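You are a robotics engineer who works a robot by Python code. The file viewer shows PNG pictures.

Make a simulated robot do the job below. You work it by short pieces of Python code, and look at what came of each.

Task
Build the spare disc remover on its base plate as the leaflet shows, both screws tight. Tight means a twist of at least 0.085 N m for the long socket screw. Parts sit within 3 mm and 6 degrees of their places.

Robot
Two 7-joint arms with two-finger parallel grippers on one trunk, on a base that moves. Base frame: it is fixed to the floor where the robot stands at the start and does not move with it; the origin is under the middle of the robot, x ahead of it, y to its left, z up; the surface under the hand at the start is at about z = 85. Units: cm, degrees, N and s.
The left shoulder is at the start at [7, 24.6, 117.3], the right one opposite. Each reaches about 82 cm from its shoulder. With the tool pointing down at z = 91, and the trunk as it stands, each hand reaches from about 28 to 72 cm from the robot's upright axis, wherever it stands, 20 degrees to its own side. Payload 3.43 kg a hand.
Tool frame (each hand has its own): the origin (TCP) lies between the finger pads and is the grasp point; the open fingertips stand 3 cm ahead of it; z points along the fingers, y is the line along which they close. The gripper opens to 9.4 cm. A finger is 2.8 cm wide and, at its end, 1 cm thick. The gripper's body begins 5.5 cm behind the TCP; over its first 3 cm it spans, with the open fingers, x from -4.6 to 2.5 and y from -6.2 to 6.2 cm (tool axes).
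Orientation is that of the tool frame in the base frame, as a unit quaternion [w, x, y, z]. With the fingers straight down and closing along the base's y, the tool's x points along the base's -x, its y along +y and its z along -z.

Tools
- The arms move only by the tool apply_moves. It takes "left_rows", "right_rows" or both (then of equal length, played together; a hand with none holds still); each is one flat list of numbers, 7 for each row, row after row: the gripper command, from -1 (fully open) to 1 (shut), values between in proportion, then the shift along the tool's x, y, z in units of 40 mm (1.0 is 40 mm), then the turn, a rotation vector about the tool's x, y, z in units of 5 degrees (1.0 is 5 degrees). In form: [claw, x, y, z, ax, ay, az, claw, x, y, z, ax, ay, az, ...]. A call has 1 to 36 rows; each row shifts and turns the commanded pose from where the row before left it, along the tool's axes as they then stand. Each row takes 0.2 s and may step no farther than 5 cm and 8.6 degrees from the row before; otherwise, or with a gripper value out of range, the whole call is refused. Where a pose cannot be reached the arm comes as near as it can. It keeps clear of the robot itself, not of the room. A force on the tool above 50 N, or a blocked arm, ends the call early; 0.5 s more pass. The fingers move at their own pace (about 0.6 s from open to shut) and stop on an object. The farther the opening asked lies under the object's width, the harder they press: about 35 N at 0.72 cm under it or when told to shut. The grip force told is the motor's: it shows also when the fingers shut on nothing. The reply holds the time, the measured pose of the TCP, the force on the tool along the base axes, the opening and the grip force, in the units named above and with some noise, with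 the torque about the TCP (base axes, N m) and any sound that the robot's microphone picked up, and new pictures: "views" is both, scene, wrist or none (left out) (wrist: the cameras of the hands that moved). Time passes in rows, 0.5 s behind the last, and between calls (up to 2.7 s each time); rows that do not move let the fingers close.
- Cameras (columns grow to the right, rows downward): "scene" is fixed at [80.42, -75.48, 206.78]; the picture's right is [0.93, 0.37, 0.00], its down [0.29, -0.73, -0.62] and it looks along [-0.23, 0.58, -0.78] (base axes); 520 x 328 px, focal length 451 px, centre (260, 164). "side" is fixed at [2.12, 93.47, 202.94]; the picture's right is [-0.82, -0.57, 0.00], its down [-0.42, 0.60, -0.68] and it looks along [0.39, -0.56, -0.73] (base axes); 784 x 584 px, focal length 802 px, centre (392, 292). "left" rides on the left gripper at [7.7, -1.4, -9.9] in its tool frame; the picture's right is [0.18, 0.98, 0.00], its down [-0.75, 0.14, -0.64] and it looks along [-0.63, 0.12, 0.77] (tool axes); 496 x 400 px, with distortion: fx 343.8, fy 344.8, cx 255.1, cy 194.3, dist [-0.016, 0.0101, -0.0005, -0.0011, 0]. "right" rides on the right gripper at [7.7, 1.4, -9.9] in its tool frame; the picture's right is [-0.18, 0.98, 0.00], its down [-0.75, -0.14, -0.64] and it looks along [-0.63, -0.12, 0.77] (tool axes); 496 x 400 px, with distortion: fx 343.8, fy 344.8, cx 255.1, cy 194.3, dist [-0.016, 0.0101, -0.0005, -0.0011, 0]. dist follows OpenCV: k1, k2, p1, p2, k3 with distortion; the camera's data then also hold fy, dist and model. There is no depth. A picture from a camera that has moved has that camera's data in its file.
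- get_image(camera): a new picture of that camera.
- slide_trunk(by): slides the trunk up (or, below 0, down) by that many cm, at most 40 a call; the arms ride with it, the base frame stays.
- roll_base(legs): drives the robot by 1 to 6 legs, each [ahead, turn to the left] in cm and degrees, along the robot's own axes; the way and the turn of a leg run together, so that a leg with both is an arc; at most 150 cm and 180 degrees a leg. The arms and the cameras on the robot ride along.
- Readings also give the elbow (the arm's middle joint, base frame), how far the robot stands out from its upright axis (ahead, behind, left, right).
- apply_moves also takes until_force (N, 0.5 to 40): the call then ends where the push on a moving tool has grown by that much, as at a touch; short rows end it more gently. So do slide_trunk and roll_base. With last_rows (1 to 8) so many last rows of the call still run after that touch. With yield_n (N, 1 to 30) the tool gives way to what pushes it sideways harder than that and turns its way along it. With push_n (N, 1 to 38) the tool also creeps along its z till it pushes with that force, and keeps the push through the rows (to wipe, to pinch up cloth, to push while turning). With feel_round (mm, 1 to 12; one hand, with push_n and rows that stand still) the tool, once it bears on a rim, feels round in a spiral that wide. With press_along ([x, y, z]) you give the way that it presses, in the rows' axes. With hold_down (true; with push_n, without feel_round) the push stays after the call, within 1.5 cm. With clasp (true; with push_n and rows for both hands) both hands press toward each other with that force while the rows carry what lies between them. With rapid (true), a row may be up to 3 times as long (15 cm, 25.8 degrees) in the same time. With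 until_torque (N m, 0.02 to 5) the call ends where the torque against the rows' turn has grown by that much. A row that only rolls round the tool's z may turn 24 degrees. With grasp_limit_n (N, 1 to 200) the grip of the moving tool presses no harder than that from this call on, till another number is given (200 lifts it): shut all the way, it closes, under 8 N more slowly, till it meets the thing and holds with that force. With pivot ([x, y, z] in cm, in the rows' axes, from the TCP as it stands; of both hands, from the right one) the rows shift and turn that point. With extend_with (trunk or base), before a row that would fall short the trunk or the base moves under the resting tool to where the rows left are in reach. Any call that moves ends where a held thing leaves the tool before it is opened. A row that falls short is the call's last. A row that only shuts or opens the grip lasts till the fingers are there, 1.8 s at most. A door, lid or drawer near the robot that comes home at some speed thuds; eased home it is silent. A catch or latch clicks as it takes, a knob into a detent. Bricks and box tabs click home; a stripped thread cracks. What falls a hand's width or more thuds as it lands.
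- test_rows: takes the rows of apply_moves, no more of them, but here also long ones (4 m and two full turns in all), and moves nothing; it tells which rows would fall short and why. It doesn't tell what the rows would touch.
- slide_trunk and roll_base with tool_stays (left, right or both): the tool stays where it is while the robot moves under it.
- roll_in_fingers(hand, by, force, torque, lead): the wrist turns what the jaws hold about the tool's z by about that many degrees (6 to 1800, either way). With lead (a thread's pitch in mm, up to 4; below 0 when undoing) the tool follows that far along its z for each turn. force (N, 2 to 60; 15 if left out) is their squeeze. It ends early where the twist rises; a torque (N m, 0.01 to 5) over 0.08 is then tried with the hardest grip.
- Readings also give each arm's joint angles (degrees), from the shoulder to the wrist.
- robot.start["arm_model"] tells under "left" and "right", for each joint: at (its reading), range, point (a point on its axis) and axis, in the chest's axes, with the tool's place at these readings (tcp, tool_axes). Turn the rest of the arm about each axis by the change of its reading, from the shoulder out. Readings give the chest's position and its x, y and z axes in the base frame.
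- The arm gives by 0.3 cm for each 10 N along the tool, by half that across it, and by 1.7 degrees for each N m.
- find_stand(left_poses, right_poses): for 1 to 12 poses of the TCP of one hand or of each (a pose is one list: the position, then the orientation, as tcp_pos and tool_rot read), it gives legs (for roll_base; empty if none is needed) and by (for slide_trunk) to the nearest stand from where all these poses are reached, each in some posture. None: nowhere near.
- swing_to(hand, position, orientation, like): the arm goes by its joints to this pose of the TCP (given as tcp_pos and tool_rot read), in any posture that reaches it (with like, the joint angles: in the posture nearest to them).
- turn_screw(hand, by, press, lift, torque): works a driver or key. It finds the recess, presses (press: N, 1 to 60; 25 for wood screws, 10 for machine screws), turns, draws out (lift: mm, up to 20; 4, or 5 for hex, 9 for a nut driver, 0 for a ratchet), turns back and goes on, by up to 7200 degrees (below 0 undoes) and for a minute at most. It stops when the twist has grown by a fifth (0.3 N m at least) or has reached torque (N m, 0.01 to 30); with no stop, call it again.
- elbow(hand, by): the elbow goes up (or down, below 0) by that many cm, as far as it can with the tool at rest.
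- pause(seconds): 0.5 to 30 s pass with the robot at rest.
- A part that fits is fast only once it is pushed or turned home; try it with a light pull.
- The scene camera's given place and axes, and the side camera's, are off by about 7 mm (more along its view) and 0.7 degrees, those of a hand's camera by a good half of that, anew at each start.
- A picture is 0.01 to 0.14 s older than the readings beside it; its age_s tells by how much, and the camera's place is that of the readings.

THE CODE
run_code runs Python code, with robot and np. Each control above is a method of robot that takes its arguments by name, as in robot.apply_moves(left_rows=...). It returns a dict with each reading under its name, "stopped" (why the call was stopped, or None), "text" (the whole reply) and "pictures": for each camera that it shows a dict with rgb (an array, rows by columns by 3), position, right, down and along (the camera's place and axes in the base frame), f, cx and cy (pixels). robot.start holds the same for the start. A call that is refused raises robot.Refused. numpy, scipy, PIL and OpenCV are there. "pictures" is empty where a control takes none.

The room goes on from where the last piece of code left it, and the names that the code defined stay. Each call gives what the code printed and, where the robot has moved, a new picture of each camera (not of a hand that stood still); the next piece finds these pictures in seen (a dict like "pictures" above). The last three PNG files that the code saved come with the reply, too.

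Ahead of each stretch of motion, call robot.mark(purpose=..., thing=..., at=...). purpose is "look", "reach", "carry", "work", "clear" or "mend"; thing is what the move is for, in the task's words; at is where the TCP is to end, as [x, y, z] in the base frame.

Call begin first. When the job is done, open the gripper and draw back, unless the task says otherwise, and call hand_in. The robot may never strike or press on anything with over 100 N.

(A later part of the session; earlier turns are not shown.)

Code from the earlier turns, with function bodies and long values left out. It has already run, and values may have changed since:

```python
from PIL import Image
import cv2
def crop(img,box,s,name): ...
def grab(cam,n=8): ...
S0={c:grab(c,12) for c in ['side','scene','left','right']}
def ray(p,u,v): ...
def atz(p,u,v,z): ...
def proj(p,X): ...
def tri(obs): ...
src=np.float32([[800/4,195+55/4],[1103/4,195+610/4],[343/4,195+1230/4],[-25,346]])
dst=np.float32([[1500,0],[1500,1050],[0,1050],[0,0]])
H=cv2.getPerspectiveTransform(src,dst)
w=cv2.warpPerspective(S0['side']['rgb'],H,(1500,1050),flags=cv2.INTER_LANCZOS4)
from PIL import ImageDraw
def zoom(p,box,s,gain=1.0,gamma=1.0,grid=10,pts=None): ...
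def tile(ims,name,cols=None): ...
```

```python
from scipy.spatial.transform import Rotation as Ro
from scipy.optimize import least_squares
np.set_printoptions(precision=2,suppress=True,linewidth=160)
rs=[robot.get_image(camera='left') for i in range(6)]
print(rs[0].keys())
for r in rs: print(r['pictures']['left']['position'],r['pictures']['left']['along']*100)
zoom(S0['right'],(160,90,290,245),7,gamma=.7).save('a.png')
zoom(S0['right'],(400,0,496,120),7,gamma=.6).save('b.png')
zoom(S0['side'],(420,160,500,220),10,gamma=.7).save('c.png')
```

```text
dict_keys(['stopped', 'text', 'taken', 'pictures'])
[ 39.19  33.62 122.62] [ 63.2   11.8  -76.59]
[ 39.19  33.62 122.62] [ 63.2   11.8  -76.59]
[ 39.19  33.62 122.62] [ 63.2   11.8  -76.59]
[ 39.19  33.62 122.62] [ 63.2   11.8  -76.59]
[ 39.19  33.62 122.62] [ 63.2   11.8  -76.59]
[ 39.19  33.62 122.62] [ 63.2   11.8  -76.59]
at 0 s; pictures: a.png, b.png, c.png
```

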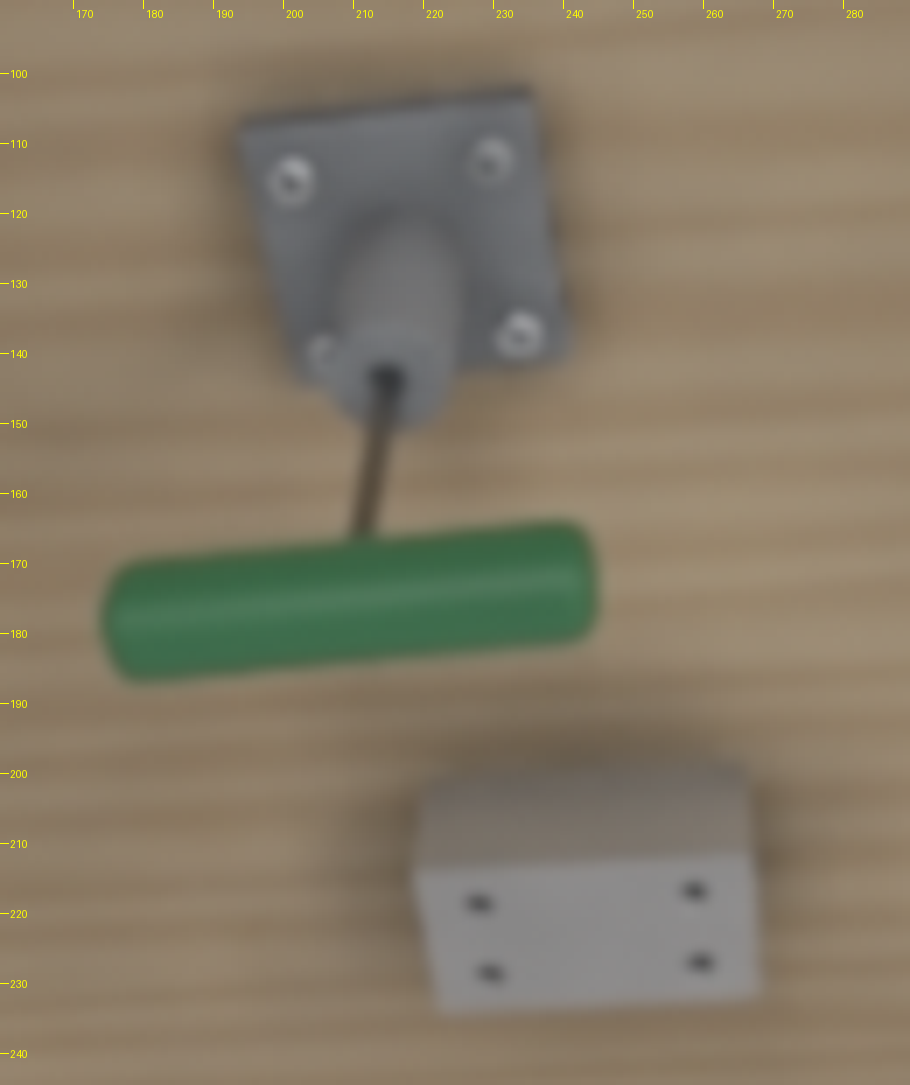

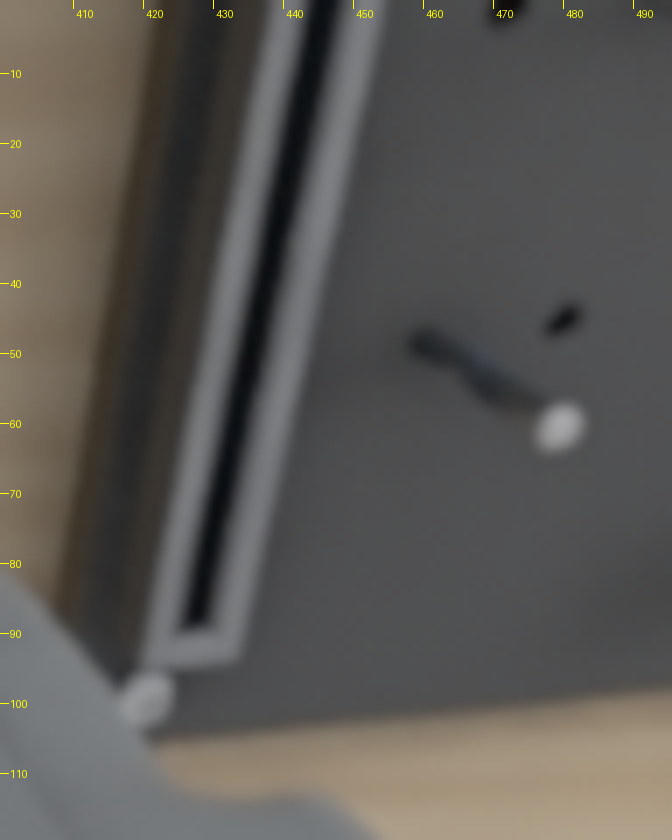

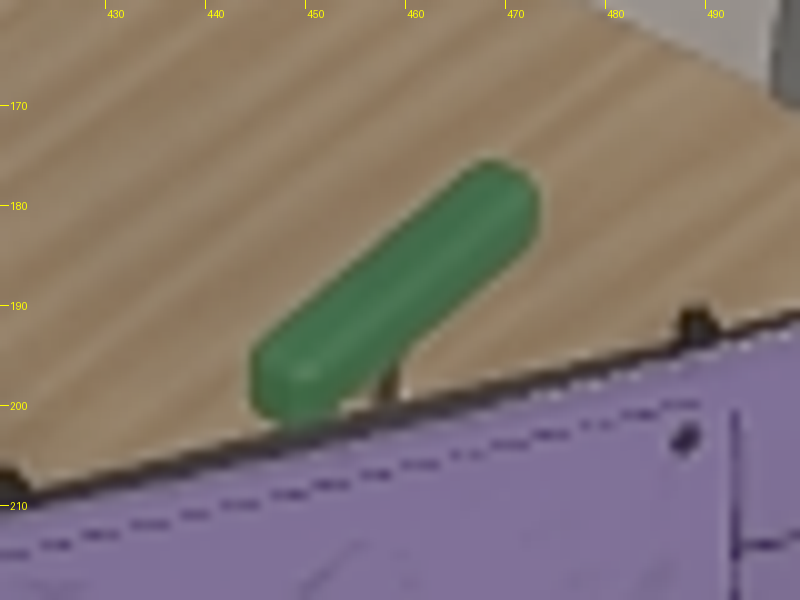

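```python
V={'scene':('scene',S0['scene']),'side':('side',S0['side']),'L0':('left',S0['left']),'R0':('right',S0['right'])}
OBS={
'scene':dict(bNL=(282.2,140.6),bNR=(267.9,164.5),bFR=(316.8,182.9),bFL=(331.8,152.5),pinA=(292.9,149.6),pinB=(304.5,159.9),holeA=(289.4,163.6),holeB=(306.3,163.8),
  s1=(303.2,97.8),s2=(308.6,88.9),tNR=(292.6,115.1),tFR=(335.3,129.5),tFL=(354.7,91.7),noz=(315.8,111.4),
  spNL=(344.2,263.4),spFL=(352.1,266.9),spNR=(337.2,278.5),spFR=(345.3,282.4),
  cyNL=(395.2,176.3),cyFL=(402.8,178.1),cyNR=(393.5,189.1),cyFR=(401.1,190.7),kNR=(276.4,258.8),kFL=(294.3,252.7),key=(287.1,236.5)),
'side':dict(bFL=(324.2,351.8),bNL=(406.4,393.5),bNR=(446.8,353.4),pinA=(399.8,341.6),holeA=(407.6,350.2),holeB=(377.8,343.8),s1=(340.3,426.2),s2=(318.8,446.5),
  tNR=(363,458),tNL=(268.5,553.8),tFL=(195.5,490.5),tFR=(290.7,404.3),noz=(319,422.2),
  spFR=(392.1,185.8),spNR=(400.1,190.2),spFL=(376.2,196.6),spNL=(384.2,201.6),
  cyFR=(253.4,262.2),cyNR=(262.8,266.5),cyNL=(246.9,282.7),key=(459,188.9)),
'L0':dict(bNL=(128.5,4.5),bFL=(144,158.2),bFR=(25.8,133.7),pinA=(52.8,69.3),pinB=(33.7,112.5),holeA=(48.8,46.8),holeB=(76.5,98),s1=(291.7,85.1),s2=(344.1,98.7),
  tNR=(277.5,17.7),tNL=(464.5,73.1),tFR=(239.9,153.9),noz=(268.3,114.5)),
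'R0':dict(spNR=(228,218.5),spNL=(258.6,216.8),spFR=(229.5,228.5),spFL=(259.5,227),pinB=(479.5,60.5),holeB=(479.9,45.1),bFR=(420.4,99.5),kNR=(201.2,115.5),kFL=(233.8,137.4),key=(209.4,175.5))}
CAL={c:np.zeros(6) for c in ['scene','side','left','right']}
VN={}
def corr(p,x):
    q=dict(p);R=np.stack([p['right'],p['down'],p['along']],1)
    U,_,Vt=np.linalg.svd(R);R=U@Vt
    q['position']=np.array(p['position'])+R@x[:3]
    R2=R@Ro.from_rotvec(np.radians(x[3:6])).as_matrix()
    q['right'],q['down'],q['along']=R2.T
    return q
def cam(v):
    c,p=V[v]; return corr(p,CAL[c]+VN.get(v,0))
PT={}
EXTRA=[]
def bundle(verbose=True):
    names=sorted({n for v in OBS for n in OBS[v]})
    names=[n for n in names if sum(n in OBS[v] for v in OBS)>=2]
    for n in names:
        if n not in PT: PT[n]=tri([(cam(v),*OBS[v][n]) for v in OBS if n in OBS[v]])[0]
    cs=list(CAL);hv=[v for v in OBS if V[v][0] in('left','right')]
    x0=np.concatenate([CAL[c] for c in cs]+[VN.get(v,np.zeros(6)) for v in hv]+[PT[n] for n in names])
    def un(x):
        C={c:x[6*i:6*i+6] for i,c in enumerate(cs)};k=6*len(cs)
        N={v:x[k+6*i:k+6*i+6] for i,v in enumerate(hv)};k+=6*len(hv)
        Pp={n:x[k+3*i:k+3*i+3] for i,n in enumerate(names)}
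        return C,N,Pp
    def f(x,rep=False):
        C,N,Pp=un(x);r=[]
        for c in cs:
            r+=list(C[c]/([.5,.5,.8,.5,.5,.5] if c in('scene','side') else [.25,.25,.35,.3,.3,.3]))
        for v in hv: r+=list(N[v]/[.04,.04,.04,.08,.08,.08])
        for v in OBS:
            c,p=V[v];q=corr(p,C[c]+N.get(v,0));ns=[n for n in OBS[v] if n in Pp]
            if not ns: continue
            e=proj(q,[Pp[n] for n in ns])-np.array([OBS[v][n] for n in ns])
            if rep: print(v,'rms %.2f'%np.sqrt((e**2).mean()),{n:np.round(a,1).tolist() for n,a in zip(ns,e) if np.abs(a).max()>1})
            r+=list(e.ravel()/(.35 if c in('scene','side') else .5))
        for g in EXTRA: r+=list(np.atleast_1d(g(Pp,C)))
        return np.array(r)
    s=least_squares(f,x0,loss='soft_l1',f_scale=2)
    C,N,Pp=un(s.x);CAL.update(C);VN.update(N);PT.update(Pp)
    cov=np.linalg.inv(s.jac.T@s.jac);sd=un(np.sqrt(np.diag(cov)))
    f(s.x,True)
    for c in cs: print(c,CAL[c],'sd',sd[0][c])
    if verbose:
        for n in names:
            if verbose is True or n in verbose: print(n,PT[n],sd[2][n])
bundle()
```

```text
scene rms 0.08 {}
side rms 0.08 {}
L0 rms 0.13 {}
R0 rms 0.11 {}
scene [-0.25  0.09 -0.38 -0.57 -0.32  0.44] sd [0.44 0.46 0.63 0.2  0.2  0.22]
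side [ 0.1   0.16  0.54  0.3  -0.04 -0.6 ] sd [0.42 0.41 0.59 0.18 0.18 0.21]
left [ 0.12  0.16 -0.81 -0.23 -0.02  0.04] sd [0.22 0.21 0.43 0.25 0.24 0.19]
right [ 0.   -0.05  0.92  0.25 -0.05  0.05] sd [0.21 0.21 0.43 0.23 0.23 0.19]
bFL [65.82 24.28 86.85] [0.4  0.25 0.47]
bFR [64.84 10.17 86.83] [0.38 0.25 0.46]
bNL [48.14 23.2  86.91] [0.36 0.24 0.48]
bNR [47.25 11.43 86.92] [0.35 0.25 0.47]
cyFR [90.85 15.71 88.62] [0.47 0.28 0.46]
cyNL [88.01 20.7  88.62] [0.46 0.28 0.46]
cyNR [88.52 15.49 88.59] [0.46 0.28 0.46]
holeA [53.76 14.76 86.47] [0.36 0.24 0.47]
holeB [59.08 16.77 86.49] [0.37 0.24 0.46]
kFL [ 66.13 -16.04  86.43] [0.4  0.28 0.48]
kNR [ 61.89 -19.77  86.35] [0.39 0.28 0.48]
key [ 64.06 -17.95  98.07] [0.37 0.26 0.41]
noz [55.48 38.25 89.76] [0.37 0.26 0.47]
pinA [53.89 17.17 91.24] [0.36 0.24 0.44]
pinB [58.89 14.41 91.25] [0.36 0.24 0.44]
s1 [50.15 39.05 94.17] [0.35 0.25 0.45]
s2 [50.5  44.   94.24] [0.36 0.27 0.45]
spFL [ 83.   -15.28  88.52] [0.44 0.29 0.47]
spFR [ 82.42 -20.45  88.44] [0.44 0.3  0.47]
spNL [ 80.65 -15.02  88.45] [0.44 0.29 0.47]
spNR [ 80.04 -20.16  88.49] [0.44 0.3  0.47]
tFL [65.36 58.13 85.55] [0.44 0.34 0.52]
tFR [63.82 36.27 85.58] [0.4  0.27 0.49]
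tNL [48.62 59.31 85.52] [0.38 0.34 0.49]
tNR [46.98 37.49 85.58] [0.36 0.26 0.5 ]
at 0 s; pictures: none, as the robot has not moved
```

```python
sc,sd,L0,R0=cam('scene'),cam('side'),cam('L0'),cam('R0')
ZT=85.3
print('table corner',atz(sc,157,291,ZT),atz(sc,237,168,ZT),atz(sc,314,47,ZT),atz(sd,410,127,ZT),atz(sd,320,583,ZT))
print('leg foot',atz(sd,545,452,0),atz(sd,535,446,0),atz(sd,555,444,0))
print('base top pts scene',[atz(sc,u,v,30) for u,v in [(106,245),(116,283),(165,196),(206,208)]])
print('base top pts side',[atz(sd,u,v,30) for u,v in [(548,512),(637,499),(514,578)]])
print('leaf BR',tri([(sc,360,154),(sd,275.3,347.5)]),tri([(sc,360,154),(L0,174.5,206)]))
print('leaf TR',tri([(sc,424,116.5),(sd,199.5,208.3)]))
print('leaf foot',atz(sc,413,174.5,ZT))
zc=88.6
print('cyl',[atz(sc,u,v,zc) for u,v in [(390.6,171.8),(408.3,175.8),(406,195.5),(387.7,191)]],[atz(sd,u,v,zc) for u,v in [(251,255),(273.6,265),(249,289.8)]])
print('flange',tri([(sc,411,190.5),(sd,237.3,262.2)]))
print('spacer',[atz(R0,u,v,88.48) for u,v in [(218.6,214),(266.7,211.3),(268.5,231.8),(222,234.2)]])
for z in (88,88.3,88.6):print('blue',z,[atz(sc,u,v,z) for u,v in [(194.3,263.4),(214.5,260),(216.7,275),(196,278.7)]],atz(R0,66.5,36.3,z))
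print('blue bottom',atz(sc,197.8,283.8,ZT),atz(sc,217.8,280.2,ZT))
print('post',[atz(sc,325.2,145.2,z) for z in (90.5,91,91.5)],atz(sc,323.6,155.2,86.48))
print('short slot',tri([(L0,146.8,15.2),(sd,397.8,396)]),tri([(L0,144.2,68),(sd,376,380.8)]))
print('long slot',tri([(L0,18.7,125.5),(R0,427.5,89.3)]),tri([(sc,273,164),(sd,439,344.8)]))
print('sheet top',tri([(L0,377.5,116.8),(sd,302,455.8)]),tri([(L0,468,138.5),(sd,257.8,498.3)]))
print('black top',tri([(L0,278.5,183.5),(sd,282,399.3)]),tri([(sc,347,79.5),(sd,218,455.5)]))
def quat(yaw):
    R=Ro.from_euler('z',yaw,degrees=True)*Ro.from_quat([0,1,0,0]);q=R.as_quat();return [q[3],q[0],q[1],q[2]]
print(robot.find_stand(left_poses=[[89.4,18.2,89]+quat(5.6),[89.4,18.2,97]+quat(5.6),[56.4,15.8,94]+quat(86)],right_poses=[[81.5,-17.7,89]+quat(-6.6),[56.4,15.8,90]+quat(86)])['text'])
```

```text
table corner [ 33.93 -40.8   85.3 ] [37.53  7.37 85.3 ] [42.23 79.25 85.3 ] [ 94.25 -44.68  85.3 ] [39.43 58.21 85.3 ]
leg foot [ 37.95 -35.96   0.  ] [ 41.3  -36.05   0.  ] [ 36.85 -40.1    0.  ]
base top pts scene [array([-18.48, -14.69,  30.  ]), array([ -4.7 , -28.09,  30.  ]), array([-7. , 17.5, 30. ]), array([14.02, 18.54, 30.  ])]
base top pts side [array([24.35, -2.77, 30.  ]), array([  8.75, -18.15,  30.  ]), array([22.93, 15.8 , 30.  ])]
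leaf BR (array([74.78, 28.15, 85.58]), [array([-0.6,  0.1]), array([-1. , -0.3])]) (array([74.86, 28.24, 85.48]), [array([-0.3,  0.2]), array([0.5, 0.8])])
leaf TR (array([ 89.88,  26.74, 111.23]), [array([-0.6,  0.2]), array([-0.9, -0.5])])
leaf foot [93.59 26.29 85.3 ]
cyl [array([86.22, 21.97, 88.6 ]), array([91.9 , 22.44, 88.6 ]), array([92.63, 14.45, 88.6 ]), array([86.93, 14.06, 88.6 ])] [array([92.67, 14.44, 88.6 ]), array([87.06, 13.92, 88.6 ]), array([86.4 , 21.87, 88.6 ])]
flange (array([93.82, 17.3 , 88.16]), [array([ 0.1, -0. ]), array([0.1, 0. ])])
spacer [array([ 78.76, -21.47,  88.48]), array([ 79.65, -13.46,  88.48]), array([ 84.51, -13.95,  88.48]), array([ 83.57, -22.11,  88.48])]
blue 88 [array([ 40.8 , -30.46,  88.  ]), array([ 45.73, -27.38,  88.  ]), array([ 48.27, -31.31,  88.  ]), array([ 43.34, -34.43,  88.  ])] [ 48.42 -31.95  88.  ]
blue 88.3 [array([ 40.9 , -30.57,  88.3 ]), array([ 45.82, -27.5 ,  88.3 ]), array([ 48.35, -31.42,  88.3 ]), array([ 43.44, -34.54,  88.3 ])] [ 48.37 -31.79  88.3 ]
blue 88.6 [array([ 41.  , -30.69,  88.6 ]), array([ 45.91, -27.63,  88.6 ]), array([ 48.43, -31.54,  88.6 ]), array([ 43.53, -34.64,  88.6 ])] [ 48.32 -31.62  88.6 ]
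blue bottom [ 43.67 -34.68  85.3 ] [ 48.51 -31.62  85.3 ]
post [array([63.29, 23.56, 90.5 ]), array([63.36, 23.14, 91.  ]), array([63.44, 22.71, 91.5 ])] [63.48 22.47 86.48]
short slot (array([48.53, 25.18, 88.01]), [array([0.2, 0.7]), array([0.3, 0.1])]) (array([53.54, 24.85, 88.15]), [array([0. , 0.2]), array([0.1, 0.1])])
long slot (array([62.94, 10.42, 88.05]), [array([0., 0.]), array([-0., -0.])]) (array([49.06, 11.39, 88.08]), [array([ 0., -0.]), array([0., 0.])])
sheet top (array([51.16, 47.23, 95.2 ]), [array([ 0.1, -0.3]), array([-0.1, -0.1])]) (array([51.72, 56.6 , 95.25]), [array([-0.1,  0.3]), array([0.1, 0.1])])
black top (array([61.22, 40.43, 94.01]), [array([ 0., -0.]), array([-0., -0.])]) (array([62.21, 54.28, 94.01]), [array([ 0.2, -0.1]), array([0.4, 0.1])])
legs: [[0.0, 31.0], [43.73, 0.0], [0.0, -46.0]]
by: 0.0
at 0 s; pictures: scene, side
```

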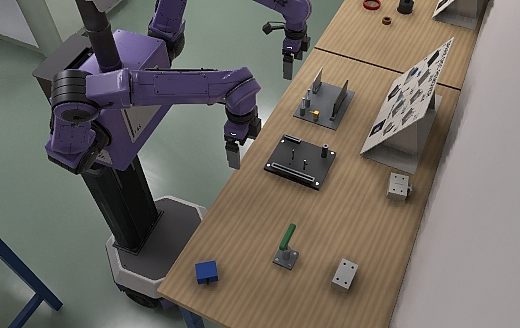

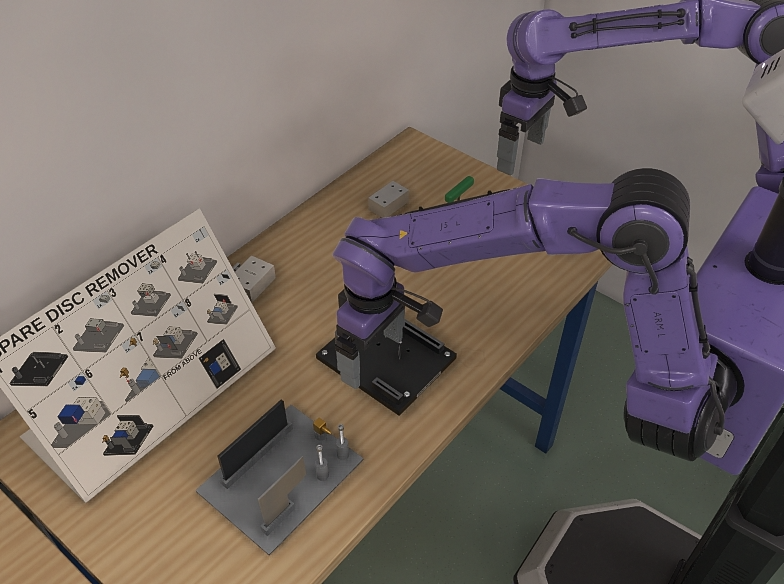

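```python
AM=robot.start['arm_model']
def fk(h,q,allp=False):
    m=AM[h];R=np.eye(3);t=np.zeros(3);pts=[]
    for i in range(7):
        a=np.array(m['axis'][i]);a/=np.linalg.norm(a);p=np.array(m['point'][i])
        pts.append(R@p+t)
        Ri=Ro.from_rotvec(a*np.radians(q[i]-m['at'][i])).as_matrix()
        t=t+R@(p-Ri@p);R=R@Ri
    Rt=R@np.array(m['tool_axes']).T
    return (R@np.array(m['tcp'])+t,Rt,np.array(pts)) if allp else (R@np.array(m['tcp'])+t,Rt)
def Ryaw(yaw): return (Ro.from_euler('z',yaw,degrees=True)*Ro.from_quat([0,1,0,0])).as_matrix()
def ik(h,pos,R,chest,q0=None,n=1):
    m=AM[h];lo,hi=np.array(m['range']).T;q0=np.array(m['at'] if q0 is None else q0,float)
    p=np.array(pos)-chest
    def f(q):
        a,b=fk(h,q);return np.r_[a-p,Ro.from_matrix(b@R.T).as_rotvec()*30,(q-q0)*0.002]
    s=least_squares(f,np.clip(q0,lo+3.1,hi-3.1),bounds=(lo+3,hi-3))
    return s.x,np.linalg.norm(s.fun[:6])
T=[('left',(89.4,18.2,88.9),5.6),('left',(89.4,18.2,98),5.6),('left',(56.4,15.8,93.3),86),('right',(81.6,-17.7,88.9),-6.6),('right',(56.4,15.8,90),86),('right',(56.4,15.8,90),-4),
('left',(50.2,39,96),0),('left',(50.5,44,103),0),('left',(53.8,14.8,103),0),('right',(64,-18,99),90),('right',(53.8,14.8,107),0),('right',(44.7,-31,89),32),('right',(56.7,20.8,94),86),
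('left',(55.5,38.2,91),-4),('left',(63.5,22.5,95),-94),('left',(51.5,54,95),-94),('left',(51,25,97),-4),('left',(61.7,47.3,94),-94),('left',(56,10.9,96),-4)]
for bx in (22,24,26):
  print('bx',bx)
  for h,p,y in T:
    q,e=ik(h,p,Ryaw(y),np.array([bx,0,117.27]));print(h,p,y,np.round(q),round(e,2),fk(h,q,True)[2][3]+[bx,0,117.27])
zoom(S0['scene'],(20,10,230,320),4,gamma=.6,grid=20).save('a.png')
```

```text
bx 22
left (89.4, 18.2, 88.9) 5.6 [ 99. -10. -12.  33.  37. -78.  30.] 0.01 [ 57.7   20.15 118.78]
left (89.4, 18.2, 98) 5.6 [111. -10. -10.  39.  39. -85.  32.] 0.0 [ 56.75  19.89 124.61]
left (56.4, 15.8, 93.3) 86 [161. -20.  14. 136.  42. -28.  81.] 0.0 [ 40.52  14.05 141.82]
right (81.6, -17.7, 88.9) -6.6 [117.   6.  20.  73. -12. -58.  45.] 0.0 [ 56.07 -26.86 127.69]
right (56.4, 15.8, 90) 86 [115. -20.  58.  87. -41. -64.  21.] 0.0 [ 53.5  -12.37 127.04]
right (56.4, 15.8, 90) -4 [115. -20.  58.  87. -41. -64. 111.] 0.0 [ 53.49 -12.37 127.06]
left (50.2, 39, 96) 0 [167.   8. -33. 141.   8. -28. -27.] 0.87 [ 37.79  30.46 144.39]
left (50.5, 44, 103) 0 [167.  -7. -46. 136.  34. -49. -48.] 0.0 [ 37.53  23.34 145.07]
left (53.8, 14.8, 103) 0 [167.  25.  30. 140. -25. -55.  71.] 0.0 [ 37.55  35.41 142.91]
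right (64, -18, 99) 90 [137.  42.  40. 122. -46. -73. -11.] 0.0 [ 46.18 -42.42 132.61]
right (53.8, 14.8, 107) 0 [157. -20.  58.  93.   8. -69.  85.] 0.0 [ 40.82 -12.37 140.87]
right (44.7, -31, 89) 32 [144.   8. -19. 141.  33. -11. -80.] 6.42 [ 48.13 -29.57 138.63]
right (56.7, 20.8, 94) 86 [ 97. -20.  77.  74. -52. -92.  34.] 0.01 [ 55.07 -12.02 119.93]
left (55.5, 38.2, 91) -4 [153.  12. -24. 133.   8. -20. -29.] 0.0 [ 44.22  31.9  140.98]
left (63.5, 22.5, 95) -94 [152.  12.   9. 124. -18. -37. -58.] 0.0 [ 44.99  30.08 140.96]
left (51.5, 54, 95) -94 [ 167.   28.  -48.  119.   -6.  -38. -124.] 0.0 [ 36.43  40.26 140.66]
left (51, 25, 97) -4 [166.  13.   1. 141. -15. -37.  26.] 3.97 [ 38.56  30.86 144.04]
left (61.7, 47.3, 94) -94 [162.  41. -22. 112. -32. -49. -83.] 0.0 [ 37.95  44.49 136.56]
left (56, 10.9, 96) -4 [167. -19.  24. 133.  33. -34.  11.] 0.0 [ 37.71  14.08 142.97]
bx 24
left (89.4, 18.2, 88.9) 5.6 [106. -12. -11.  48.  36. -70.  25.] 0.0 [ 59.1   19.04 122.32]
left (89.4, 18.2, 98) 5.6 [117. -12. -10.  52.  38. -79.  28.] 0.0 [ 57.57  18.95 127.65]
left (56.4, 15.8, 93.3) 86 [163. -20.  16. 140.  45. -26.  79.] 0.0 [ 41.4   13.95 142.27]
right (81.6, -17.7, 88.9) -6.6 [120.   7.  19.  79. -14. -54.  45.] 0.0 [ 57.42 -27.22 129.17]
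right (56.4, 15.8, 90) 86 [116. -20.  60.  90. -43. -64.  24.] 0.0 [ 55.38 -12.33 127.3 ]
right (56.4, 15.8, 90) -4 [116. -20.  60.  90. -43. -64. 114.] 0.0 [ 55.37 -12.33 127.32]
left (50.2, 39, 96) 0 [167.   9. -36. 141.   9. -30. -30.] 2.25 [ 39.7   30.82 144.34]
left (50.5, 44, 103) 0 [167.  -9. -49. 139.  37. -49. -53.] 0.0 [ 39.4   22.25 145.04]
left (53.8, 14.8, 103) 0 [167.  25.  32. 141. -23. -57.  72.] 1.25 [ 39.49  35.51 142.89]
right (64, -18, 99) 90 [139.  43.  39. 126. -47. -73.  -8.] 0.0 [ 47.31 -43.14 132.71]
right (53.8, 14.8, 107) 0 [160. -20.  60.  96.   9. -68.  85.] 0.0 [ 41.46 -12.33 141.48]
right (44.7, -31, 89) 32 [142.   9. -21. 141.  41. -12. -89.] 7.83 [ 50.71 -30.27 137.92]
right (56.7, 20.8, 94) 86 [ 98. -20.  77.  78. -52. -92.  37.] 0.01 [ 57.05 -12.02 120.13]
left (55.5, 38.2, 91) -4 [155.  13. -26. 136.   6. -18. -30.] 0.0 [ 45.3   32.28 141.43]
left (63.5, 22.5, 95) -94 [154.  12.   8. 128. -20. -35. -57.] 0.0 [ 45.98  30.22 141.58]
left (51.5, 54, 95) -94 [ 167.   26.  -51.  121.   -1.  -36. -132.] 0.0 [ 38.42  39.37 141.24]
left (51, 25, 97) -4 [166.  19.   2. 141. -23. -41.  35.] 5.66 [ 40.6   33.78 143.17]
left (61.7, 47.3, 94) -94 [167.  41. -26. 116. -34. -47. -83.] 0.0 [ 38.45  44.61 137.07]
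left (56, 10.9, 96) -4 [167. -13.  27. 137.  21. -30.  21.] 0.0 [ 39.84  16.69 143.84]
bx 26
left (89.4, 18.2, 88.9) 5.6 [111. -14. -11.  58.  36. -64.  21.] 0.0 [ 60.37  18.22 124.75]
left (89.4, 18.2, 98) 5.6 [122. -14.  -9.  61.  38. -74.  25.] 0.0 [ 58.41  18.2  129.9 ]
left (56.4, 15.8, 93.3) 86 [164. -20.  18. 141.  44. -26.  81.] 1.05 [ 43.07  13.86 142.37]
right (81.6, -17.7, 88.9) -6.6 [123.   7.  19.  85. -16. -50.  46.] 0.0 [ 58.76 -27.45 130.5 ]
right (56.4, 15.8, 90) 86 [116. -20.  61.  93. -45. -64.  29.] 0.0 [ 57.33 -12.29 127.37]
right (56.4, 15.8, 90) -4 [116. -20.  61.  93. -45. -64. 118.] 0.0 [ 57.32 -12.29 127.39]
left (50.2, 39, 96) 0 [167.   9. -39. 141.  10. -31. -34.] 3.57 [ 41.59  31.22 144.28]
left (50.5, 44, 103) 0 [167. -11. -52. 141.  38. -49. -57.] 0.19 [ 41.25  21.57 145.02]
left (53.8, 14.8, 103) 0 [167.  24.  33. 141. -20. -59.  73.] 2.77 [ 41.49  35.04 143.09]
right (64, -18, 99) 90 [141.  45.  39. 131. -48. -73.  -5.] 0.0 [ 48.44 -43.83 132.76]
right (53.8, 14.8, 107) 0 [163. -20.  62.  98.  11. -66.  85.] 0.0 [ 42.06 -12.28 142.02]
right (44.7, -31, 89) 32 [140.  12. -23. 141.  45. -11. -97.] 9.17 [ 53.05 -31.71 137.13]
right (56.7, 20.8, 94) 86 [ 97. -20.  79.  81. -54. -93.  41.] 0.01 [ 59.08 -12.   119.8 ]
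left (55.5, 38.2, 91) -4 [157.  13. -28. 140.   4. -16. -31.] 0.0 [ 46.38  32.67 141.83]
left (63.5, 22.5, 95) -94 [157.  12.   8. 133. -22. -33. -56.] 0.0 [ 46.97  30.27 142.17]
left (51.5, 54, 95) -94 [ 167.   24.  -55.  124.    3.  -34. -139.] 0.0 [ 40.38  38.63 141.69]
left (51, 25, 97) -4 [165.  24.   3. 141. -27. -46.  41.] 7.34 [ 42.67  36.08 142.22]
left (61.7, 47.3, 94) -94 [167.  36. -30. 119. -29. -42. -90.] 0.0 [ 40.55  42.83 138.69]
left (56, 10.9, 96) -4 [167.  -8.  30. 141.   9. -28.  32.] 0.0 [ 41.89  18.89 144.39]
at 0 s; pictures: a.png
```

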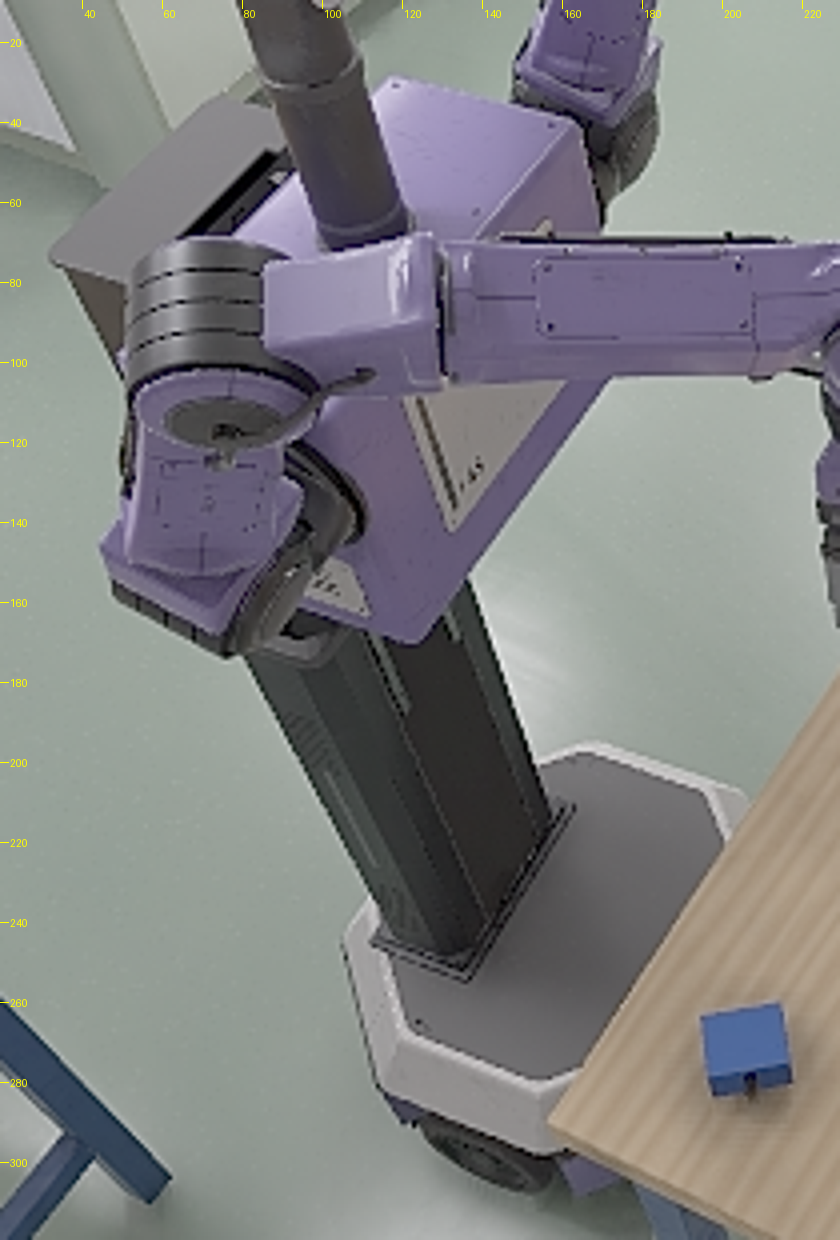

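```python
print(robot.find_stand(left_poses=[[89.4,18.2,89]+quat(5.6),[89.4,18.2,97]+quat(5.6)])['text'])
for d in (22,23,24,25):
    print(d,robot.find_stand(left_poses=[[89.4-d,18.2,89]+quat(5.6),[89.4-d,18.2,97]+quat(5.6),[56.4-d,15.8,93.3]+quat(86)],right_poses=[[81.5-d,-17.7,89]+quat(-6.6),[56.4-d,15.8,90]+quat(86)])['text'])
t=np.array([46.9,35.3,112.78])
pts=[t+[dx,dy,dz] for dx,dy,dz in [(1.4,5.7,-3),(-1.4,5.7,-3),(1.4,-4.7,-3),(-1.4,-4.7,-3),(0,6.2,5.5),(0,7,7),(0,8,9),(0,0,19),(0,5,19),(5,0,19),(-7.7,-1.4,9.9)]]
zoom(S0['side'],(315,205,465,400),6,gamma=.7,pts=proj(sd,pts)).save('a.png')
t=np.array([48.6,-9.6,121.4])
pts=[t+[dx,dy,dz] for dx,dy,dz in [(1.4,5.7,-3),(-1.4,5.7,-3),(1.4,-4.7,-3),(-1.4,-4.7,-3),(0,6.2,5.5),(0,7,7),(0,8,9),(0,0,19),(0,5,19),(5,0,19),(-7.7,1.4,9.9)]]
zoom(S0['side'],(470,0,610,185),6,gamma=.7,pts=proj(sd,pts)).save('b.png')
```

```text
legs: [[37.5, 0.0]]
by: 0.0
22 legs: [[0.0, 45.0], [21.21, 0.0], [0.0, -45.0]]
by: 0.0
23 legs: [[0.0, 45.0], [21.21, 0.0], [0.0, -45.0]]
by: 0.0
24 legs: [[0.0, 56.3], [27.04, 0.0], [0.0, -71.3]]
by: 0.0
25 legs: [[0.0, 63.4], [16.77, 0.0], [0.0, -78.4]]
by: -20.0
at 0 s; pictures: scene, side, a.png, b.png
```

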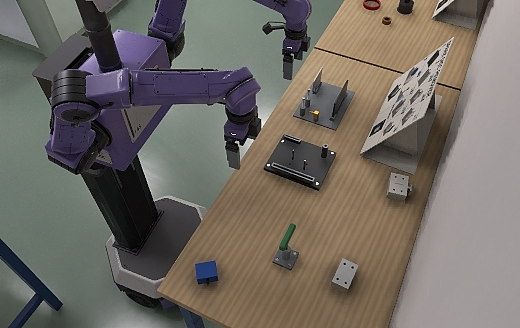

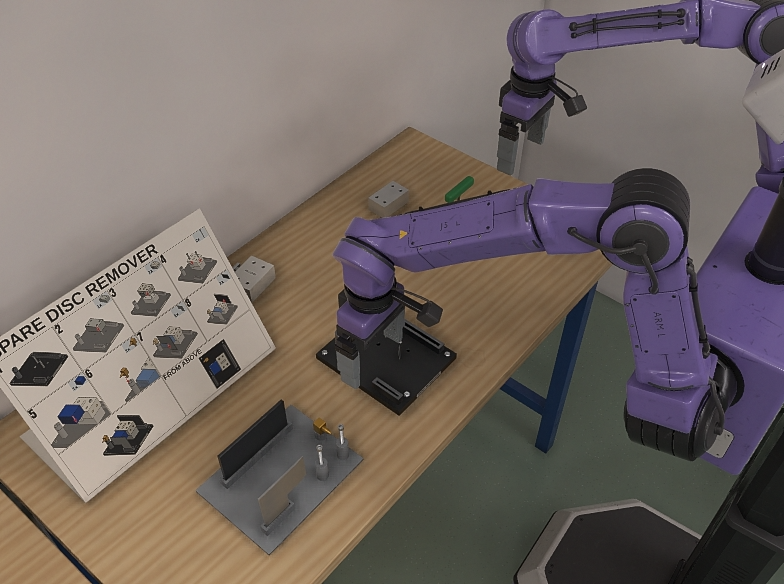

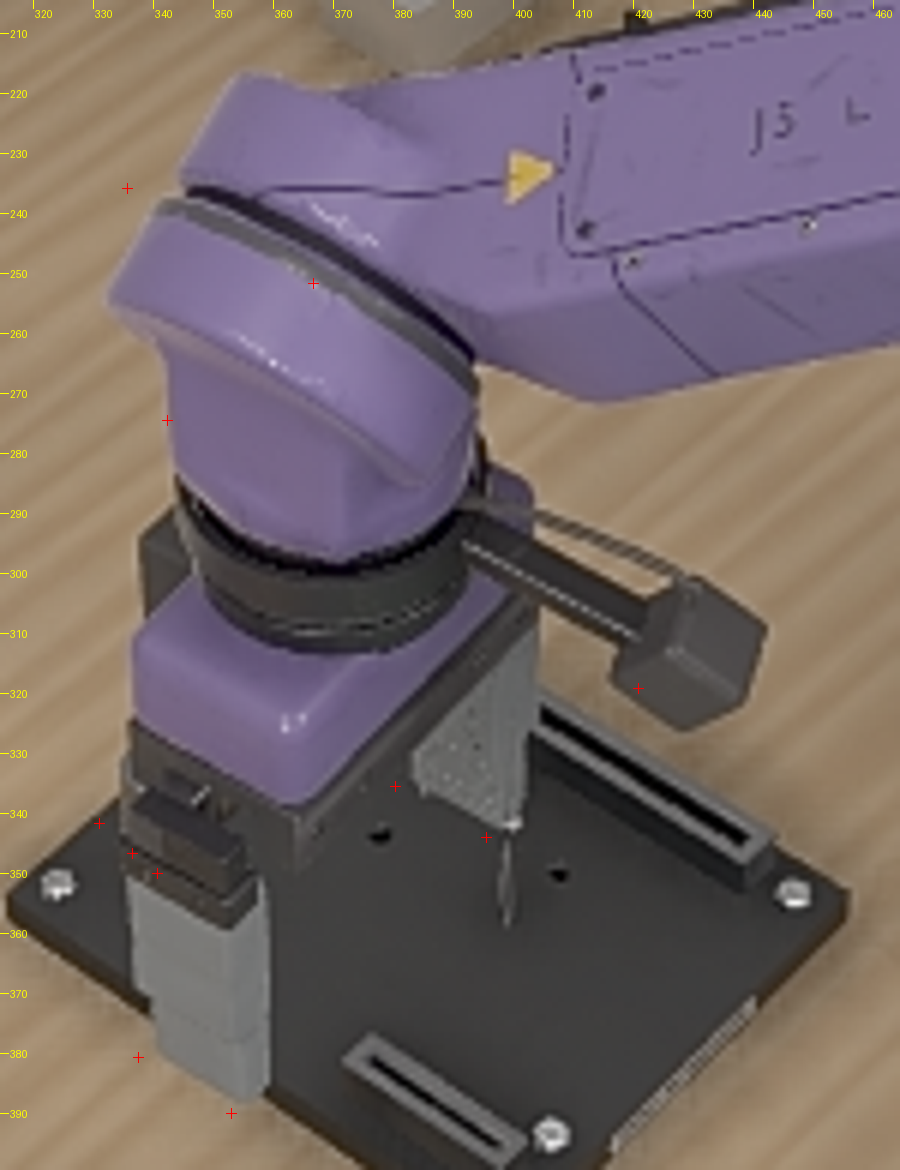

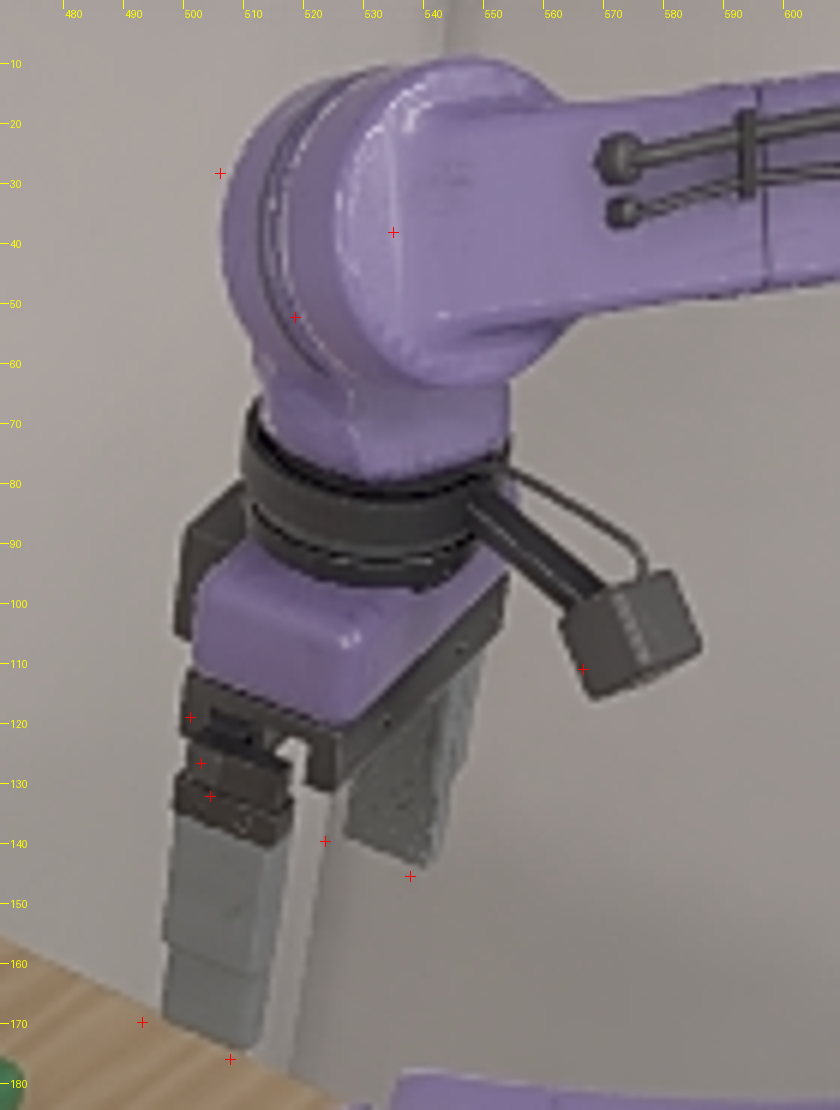

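```python
from scipy.spatial.transform import Slerp
LAST=dict(robot.start)
GR={'left':-1.0,'right':-1.0}
def q2R(q): return Ro.from_quat([q[1],q[2],q[3],q[0]]).as_matrix()
def pose(h,r=None):
    r=r or LAST; return np.array(r[h+'_tcp_pos'],float),q2R(r[h+'_tool_rot'])
def yawof(R): return np.degrees(np.arctan2(-R[1,0],-R[0,0]))
def claw(w): return float(np.clip(1-2*w/9.4,-1,1))
def rows_from(p0,R0,seq):
    out=[]
    for p,R,g in seq:
        out+=[float(g)]+list(R0.T@(p-p0)/4)+list(np.degrees(Ro.from_matrix(R0.T@R).as_rotvec())/5);p0,R0=p,R
    return [float(a) for a in out]
def plan(h,wps,step=4.0,rot=7.5,n=None,rad=3.0,start=None):
    """wps: list of (pos,yaw,claw or None); rounded corners, eased ends"""
    p0,R0=start or pose(h);y0=yawof(R0)
    y0+=360*np.round((wps[0][1]-y0)/360)
    tilt=Ro.from_matrix(R0@Ryaw(y0).T).as_rotvec()
    W=[np.r_[p0,y0,GR[h]]]
    for p,y,g in wps: W.append(np.r_[np.array(p,float),y,W[-1][4] if g is None else g])
    D=[W[0]]
    for i in range(1,len(W)-1):
        a,b,c=W[i-1:i+2];la=np.linalg.norm((b-a)[:3])+1e-6;lc=np.linalg.norm((c-b)[:3])+1e-6
        ri=rad[i-1] if hasattr(rad,'__len__') else rad
        A=b+(a-b)*min(.5,ri/la);C=b+(c-b)*min(.5,ri/lc)
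        for t in np.linspace(0,1,15): D.append((1-t)**2*A+2*t*(1-t)*b+t*t*C)
    D.append(W[-1]);D=np.array(D)
    d=np.diff(D,axis=0);s=np.r_[0,np.cumsum(np.maximum(np.linalg.norm(d[:,:3],axis=1)/step,np.abs(d[:,3])/rot)+1e-9)]
    N=n or int(np.ceil(s[-1]+1.6))
    w=np.array([min(1,(i+.8)/2.2,(N-i-.2)/2.2) for i in range(N)]);ss=np.cumsum(w)/w.sum()*s[-1]
    Q=np.stack([np.interp(ss,s,D[:,k]) for k in range(5)],1)
    seq=[(q[:3],Ro.from_rotvec(tilt*(1-(i+1)/N)).as_matrix()@Ryaw(q[3]),q[4]) for i,q in enumerate(Q)]
    return rows_from(p0,R0,seq)
def brief(r,hs=('left','right')):
    print('t',r.get('time_s'),'stopped',r['stopped'])
    for h in hs:
        if h+'_tcp_pos' in r:
            p,R=pose(h,r);print(' ',h,p,'yaw %.2f'%yawof(R),'tilt',np.degrees(R[:2,2]),'F',r[h+'_force'],'T',r[h+'_torque'],'w',r[h+'_gripper_width'],'g',r[h+'_grip_force'],'q',r[h+'_joint angles'])
def upd(r): LAST.update(r); return r
def go(left=None,right=None,step=4.0,rot=7.5,rad=3.0,test=False,hold=0,full=False,**kw):
    Wp={h:w for h,w in(('left',left),('right',right)) if w}
    N=max(len(plan(h,w,step,rot,rad=rad))//7 for h,w in Wp.items())
    a={h+'_rows':plan(h,w,step,rot,N,rad) for h,w in Wp.items()}
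    for k in a: a[k]+=([a[k][-7]]+[0]*6)*hold
    t=robot.test_rows(**a)
    if test: print(N,t['text']);return t
    r=upd(robot.apply_moves(**a,**kw))
    for h in Wp: GR[h]=a[h+'_rows'][-7]
    print('rows',N,'|',t['text'][:200]);brief(r,Wp)
    if full: print(r['text'])
    return r
for d in (22,23.5,25):
    print(d)
    go(left=[((89.4-d,18.2,99),5.6,None),((89.4-d,18.2,88.9),5.6,None),((89.4-d,18.2,99),5.6,None),((56.4-d,15.8,99),86,None),((56.4-d,15.8,93),86,None)],test=True,step=6,rot=15)
    go(right=[((81.6-d,-17.7,99),-6.6,None),((81.6-d,-17.7,88.9),-6.6,None),((81.6-d,-17.7,106),-6.6,None),((56.4-d,15.8,106),86,None),((56.4-d,15.8,90),86,None)],test=True,step=6,rot=15)
```

```text
22
16 every row is in reach
20 every row is in reach
23.5
16 every row is in reach
20 every row is in reach
25
16 every row is in reach
20 every row is in reach
at 0 s; pictures: scene, side
```

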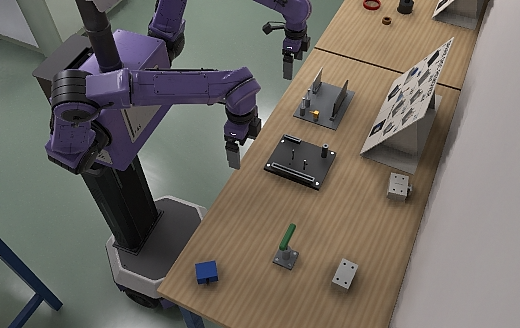

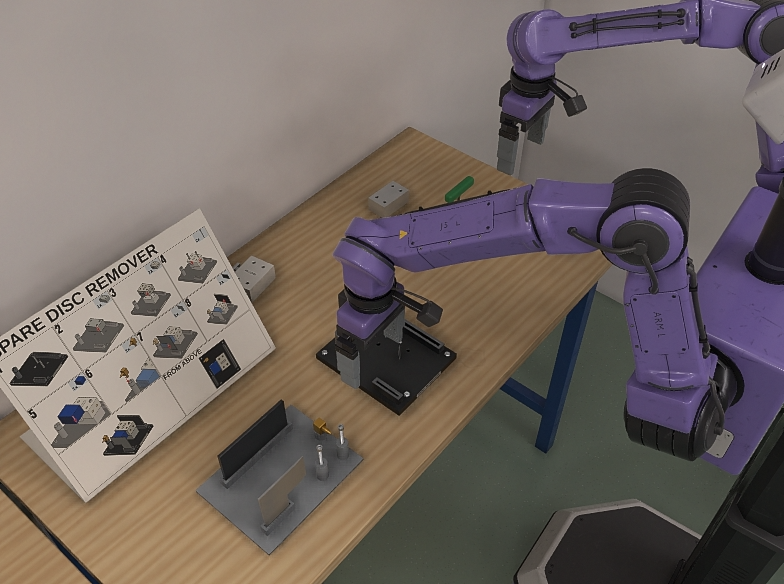

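```python
robot.mark(purpose='reach',thing='spacer block of the disc remover',at=[71.1,-9.6,121.4])
r=upd(robot.roll_base(legs=[[22.5,0]]));print(r['text'])
def snap(name,c,n=5):
    V[name]=(c,grab(c,n));V[name][1].pop('all')
    if c in('left','right'): V[name][1]['tool']=pose(c);V[name][1]['w']=LAST[c+'_gripper_width'];V[name][1]['q']=LAST[c+'_joint angles']
    return V[name][1]
snap('L1','left');snap('R1','right');snap('side1','side');snap('scene1','scene')
zoom(V['L1'][1],(0,0,496,270),3,grid=0).rotate(180).save('a.png')
```

```text
time_s: 1.9
left_tcp_pos: [69.4, 35.2, 112.96]
left_tool_rot: [0.002, 0.001, 1.0, 0.0]
left_force: [-0.2, -0.4, -0.3]
left_torque: [-0.01, -0.05, -0.02]
left_gripper_width: 9.41
left_grip_force: 0.0
left_joint angles: [163.8, -2.7, -19.0, 102.6, 29.4, -74.3, -0.8]
left_elbow: [40.62, 24.13, 144.42]
right_tcp_pos: [70.95, -9.62, 121.59]
right_tool_rot: [0.002, 0.001, 1.0, 0.0]
right_force: [-0.5, 0.6, -0.2]
right_torque: [-0.02, -0.05, 0.0]
right_gripper_width: 9.43
right_grip_force: 0.1
right_joint angles: [158.4, 7.8, 33.5, 85.8, 10.9, -96.2, 62.0]
right_elbow: [42.75, -26.99, 143.71]
trunk travel left (down, up): [-75.3, 8.7]
robot x, y, heading: [23.16, -0.13, -0.1]
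stands out: [54.0, 27.2, 41.5, 34.0]
chest position: [22.51, -0.02, 117.29]
chest axes: [[1.0, -0.0012, 0.0027], [0.0012, 1.0, -0.0001], [-0.0027, 0.0001, 1.0]]
at 2 s; pictures: scene, right, left, side, a.png
```

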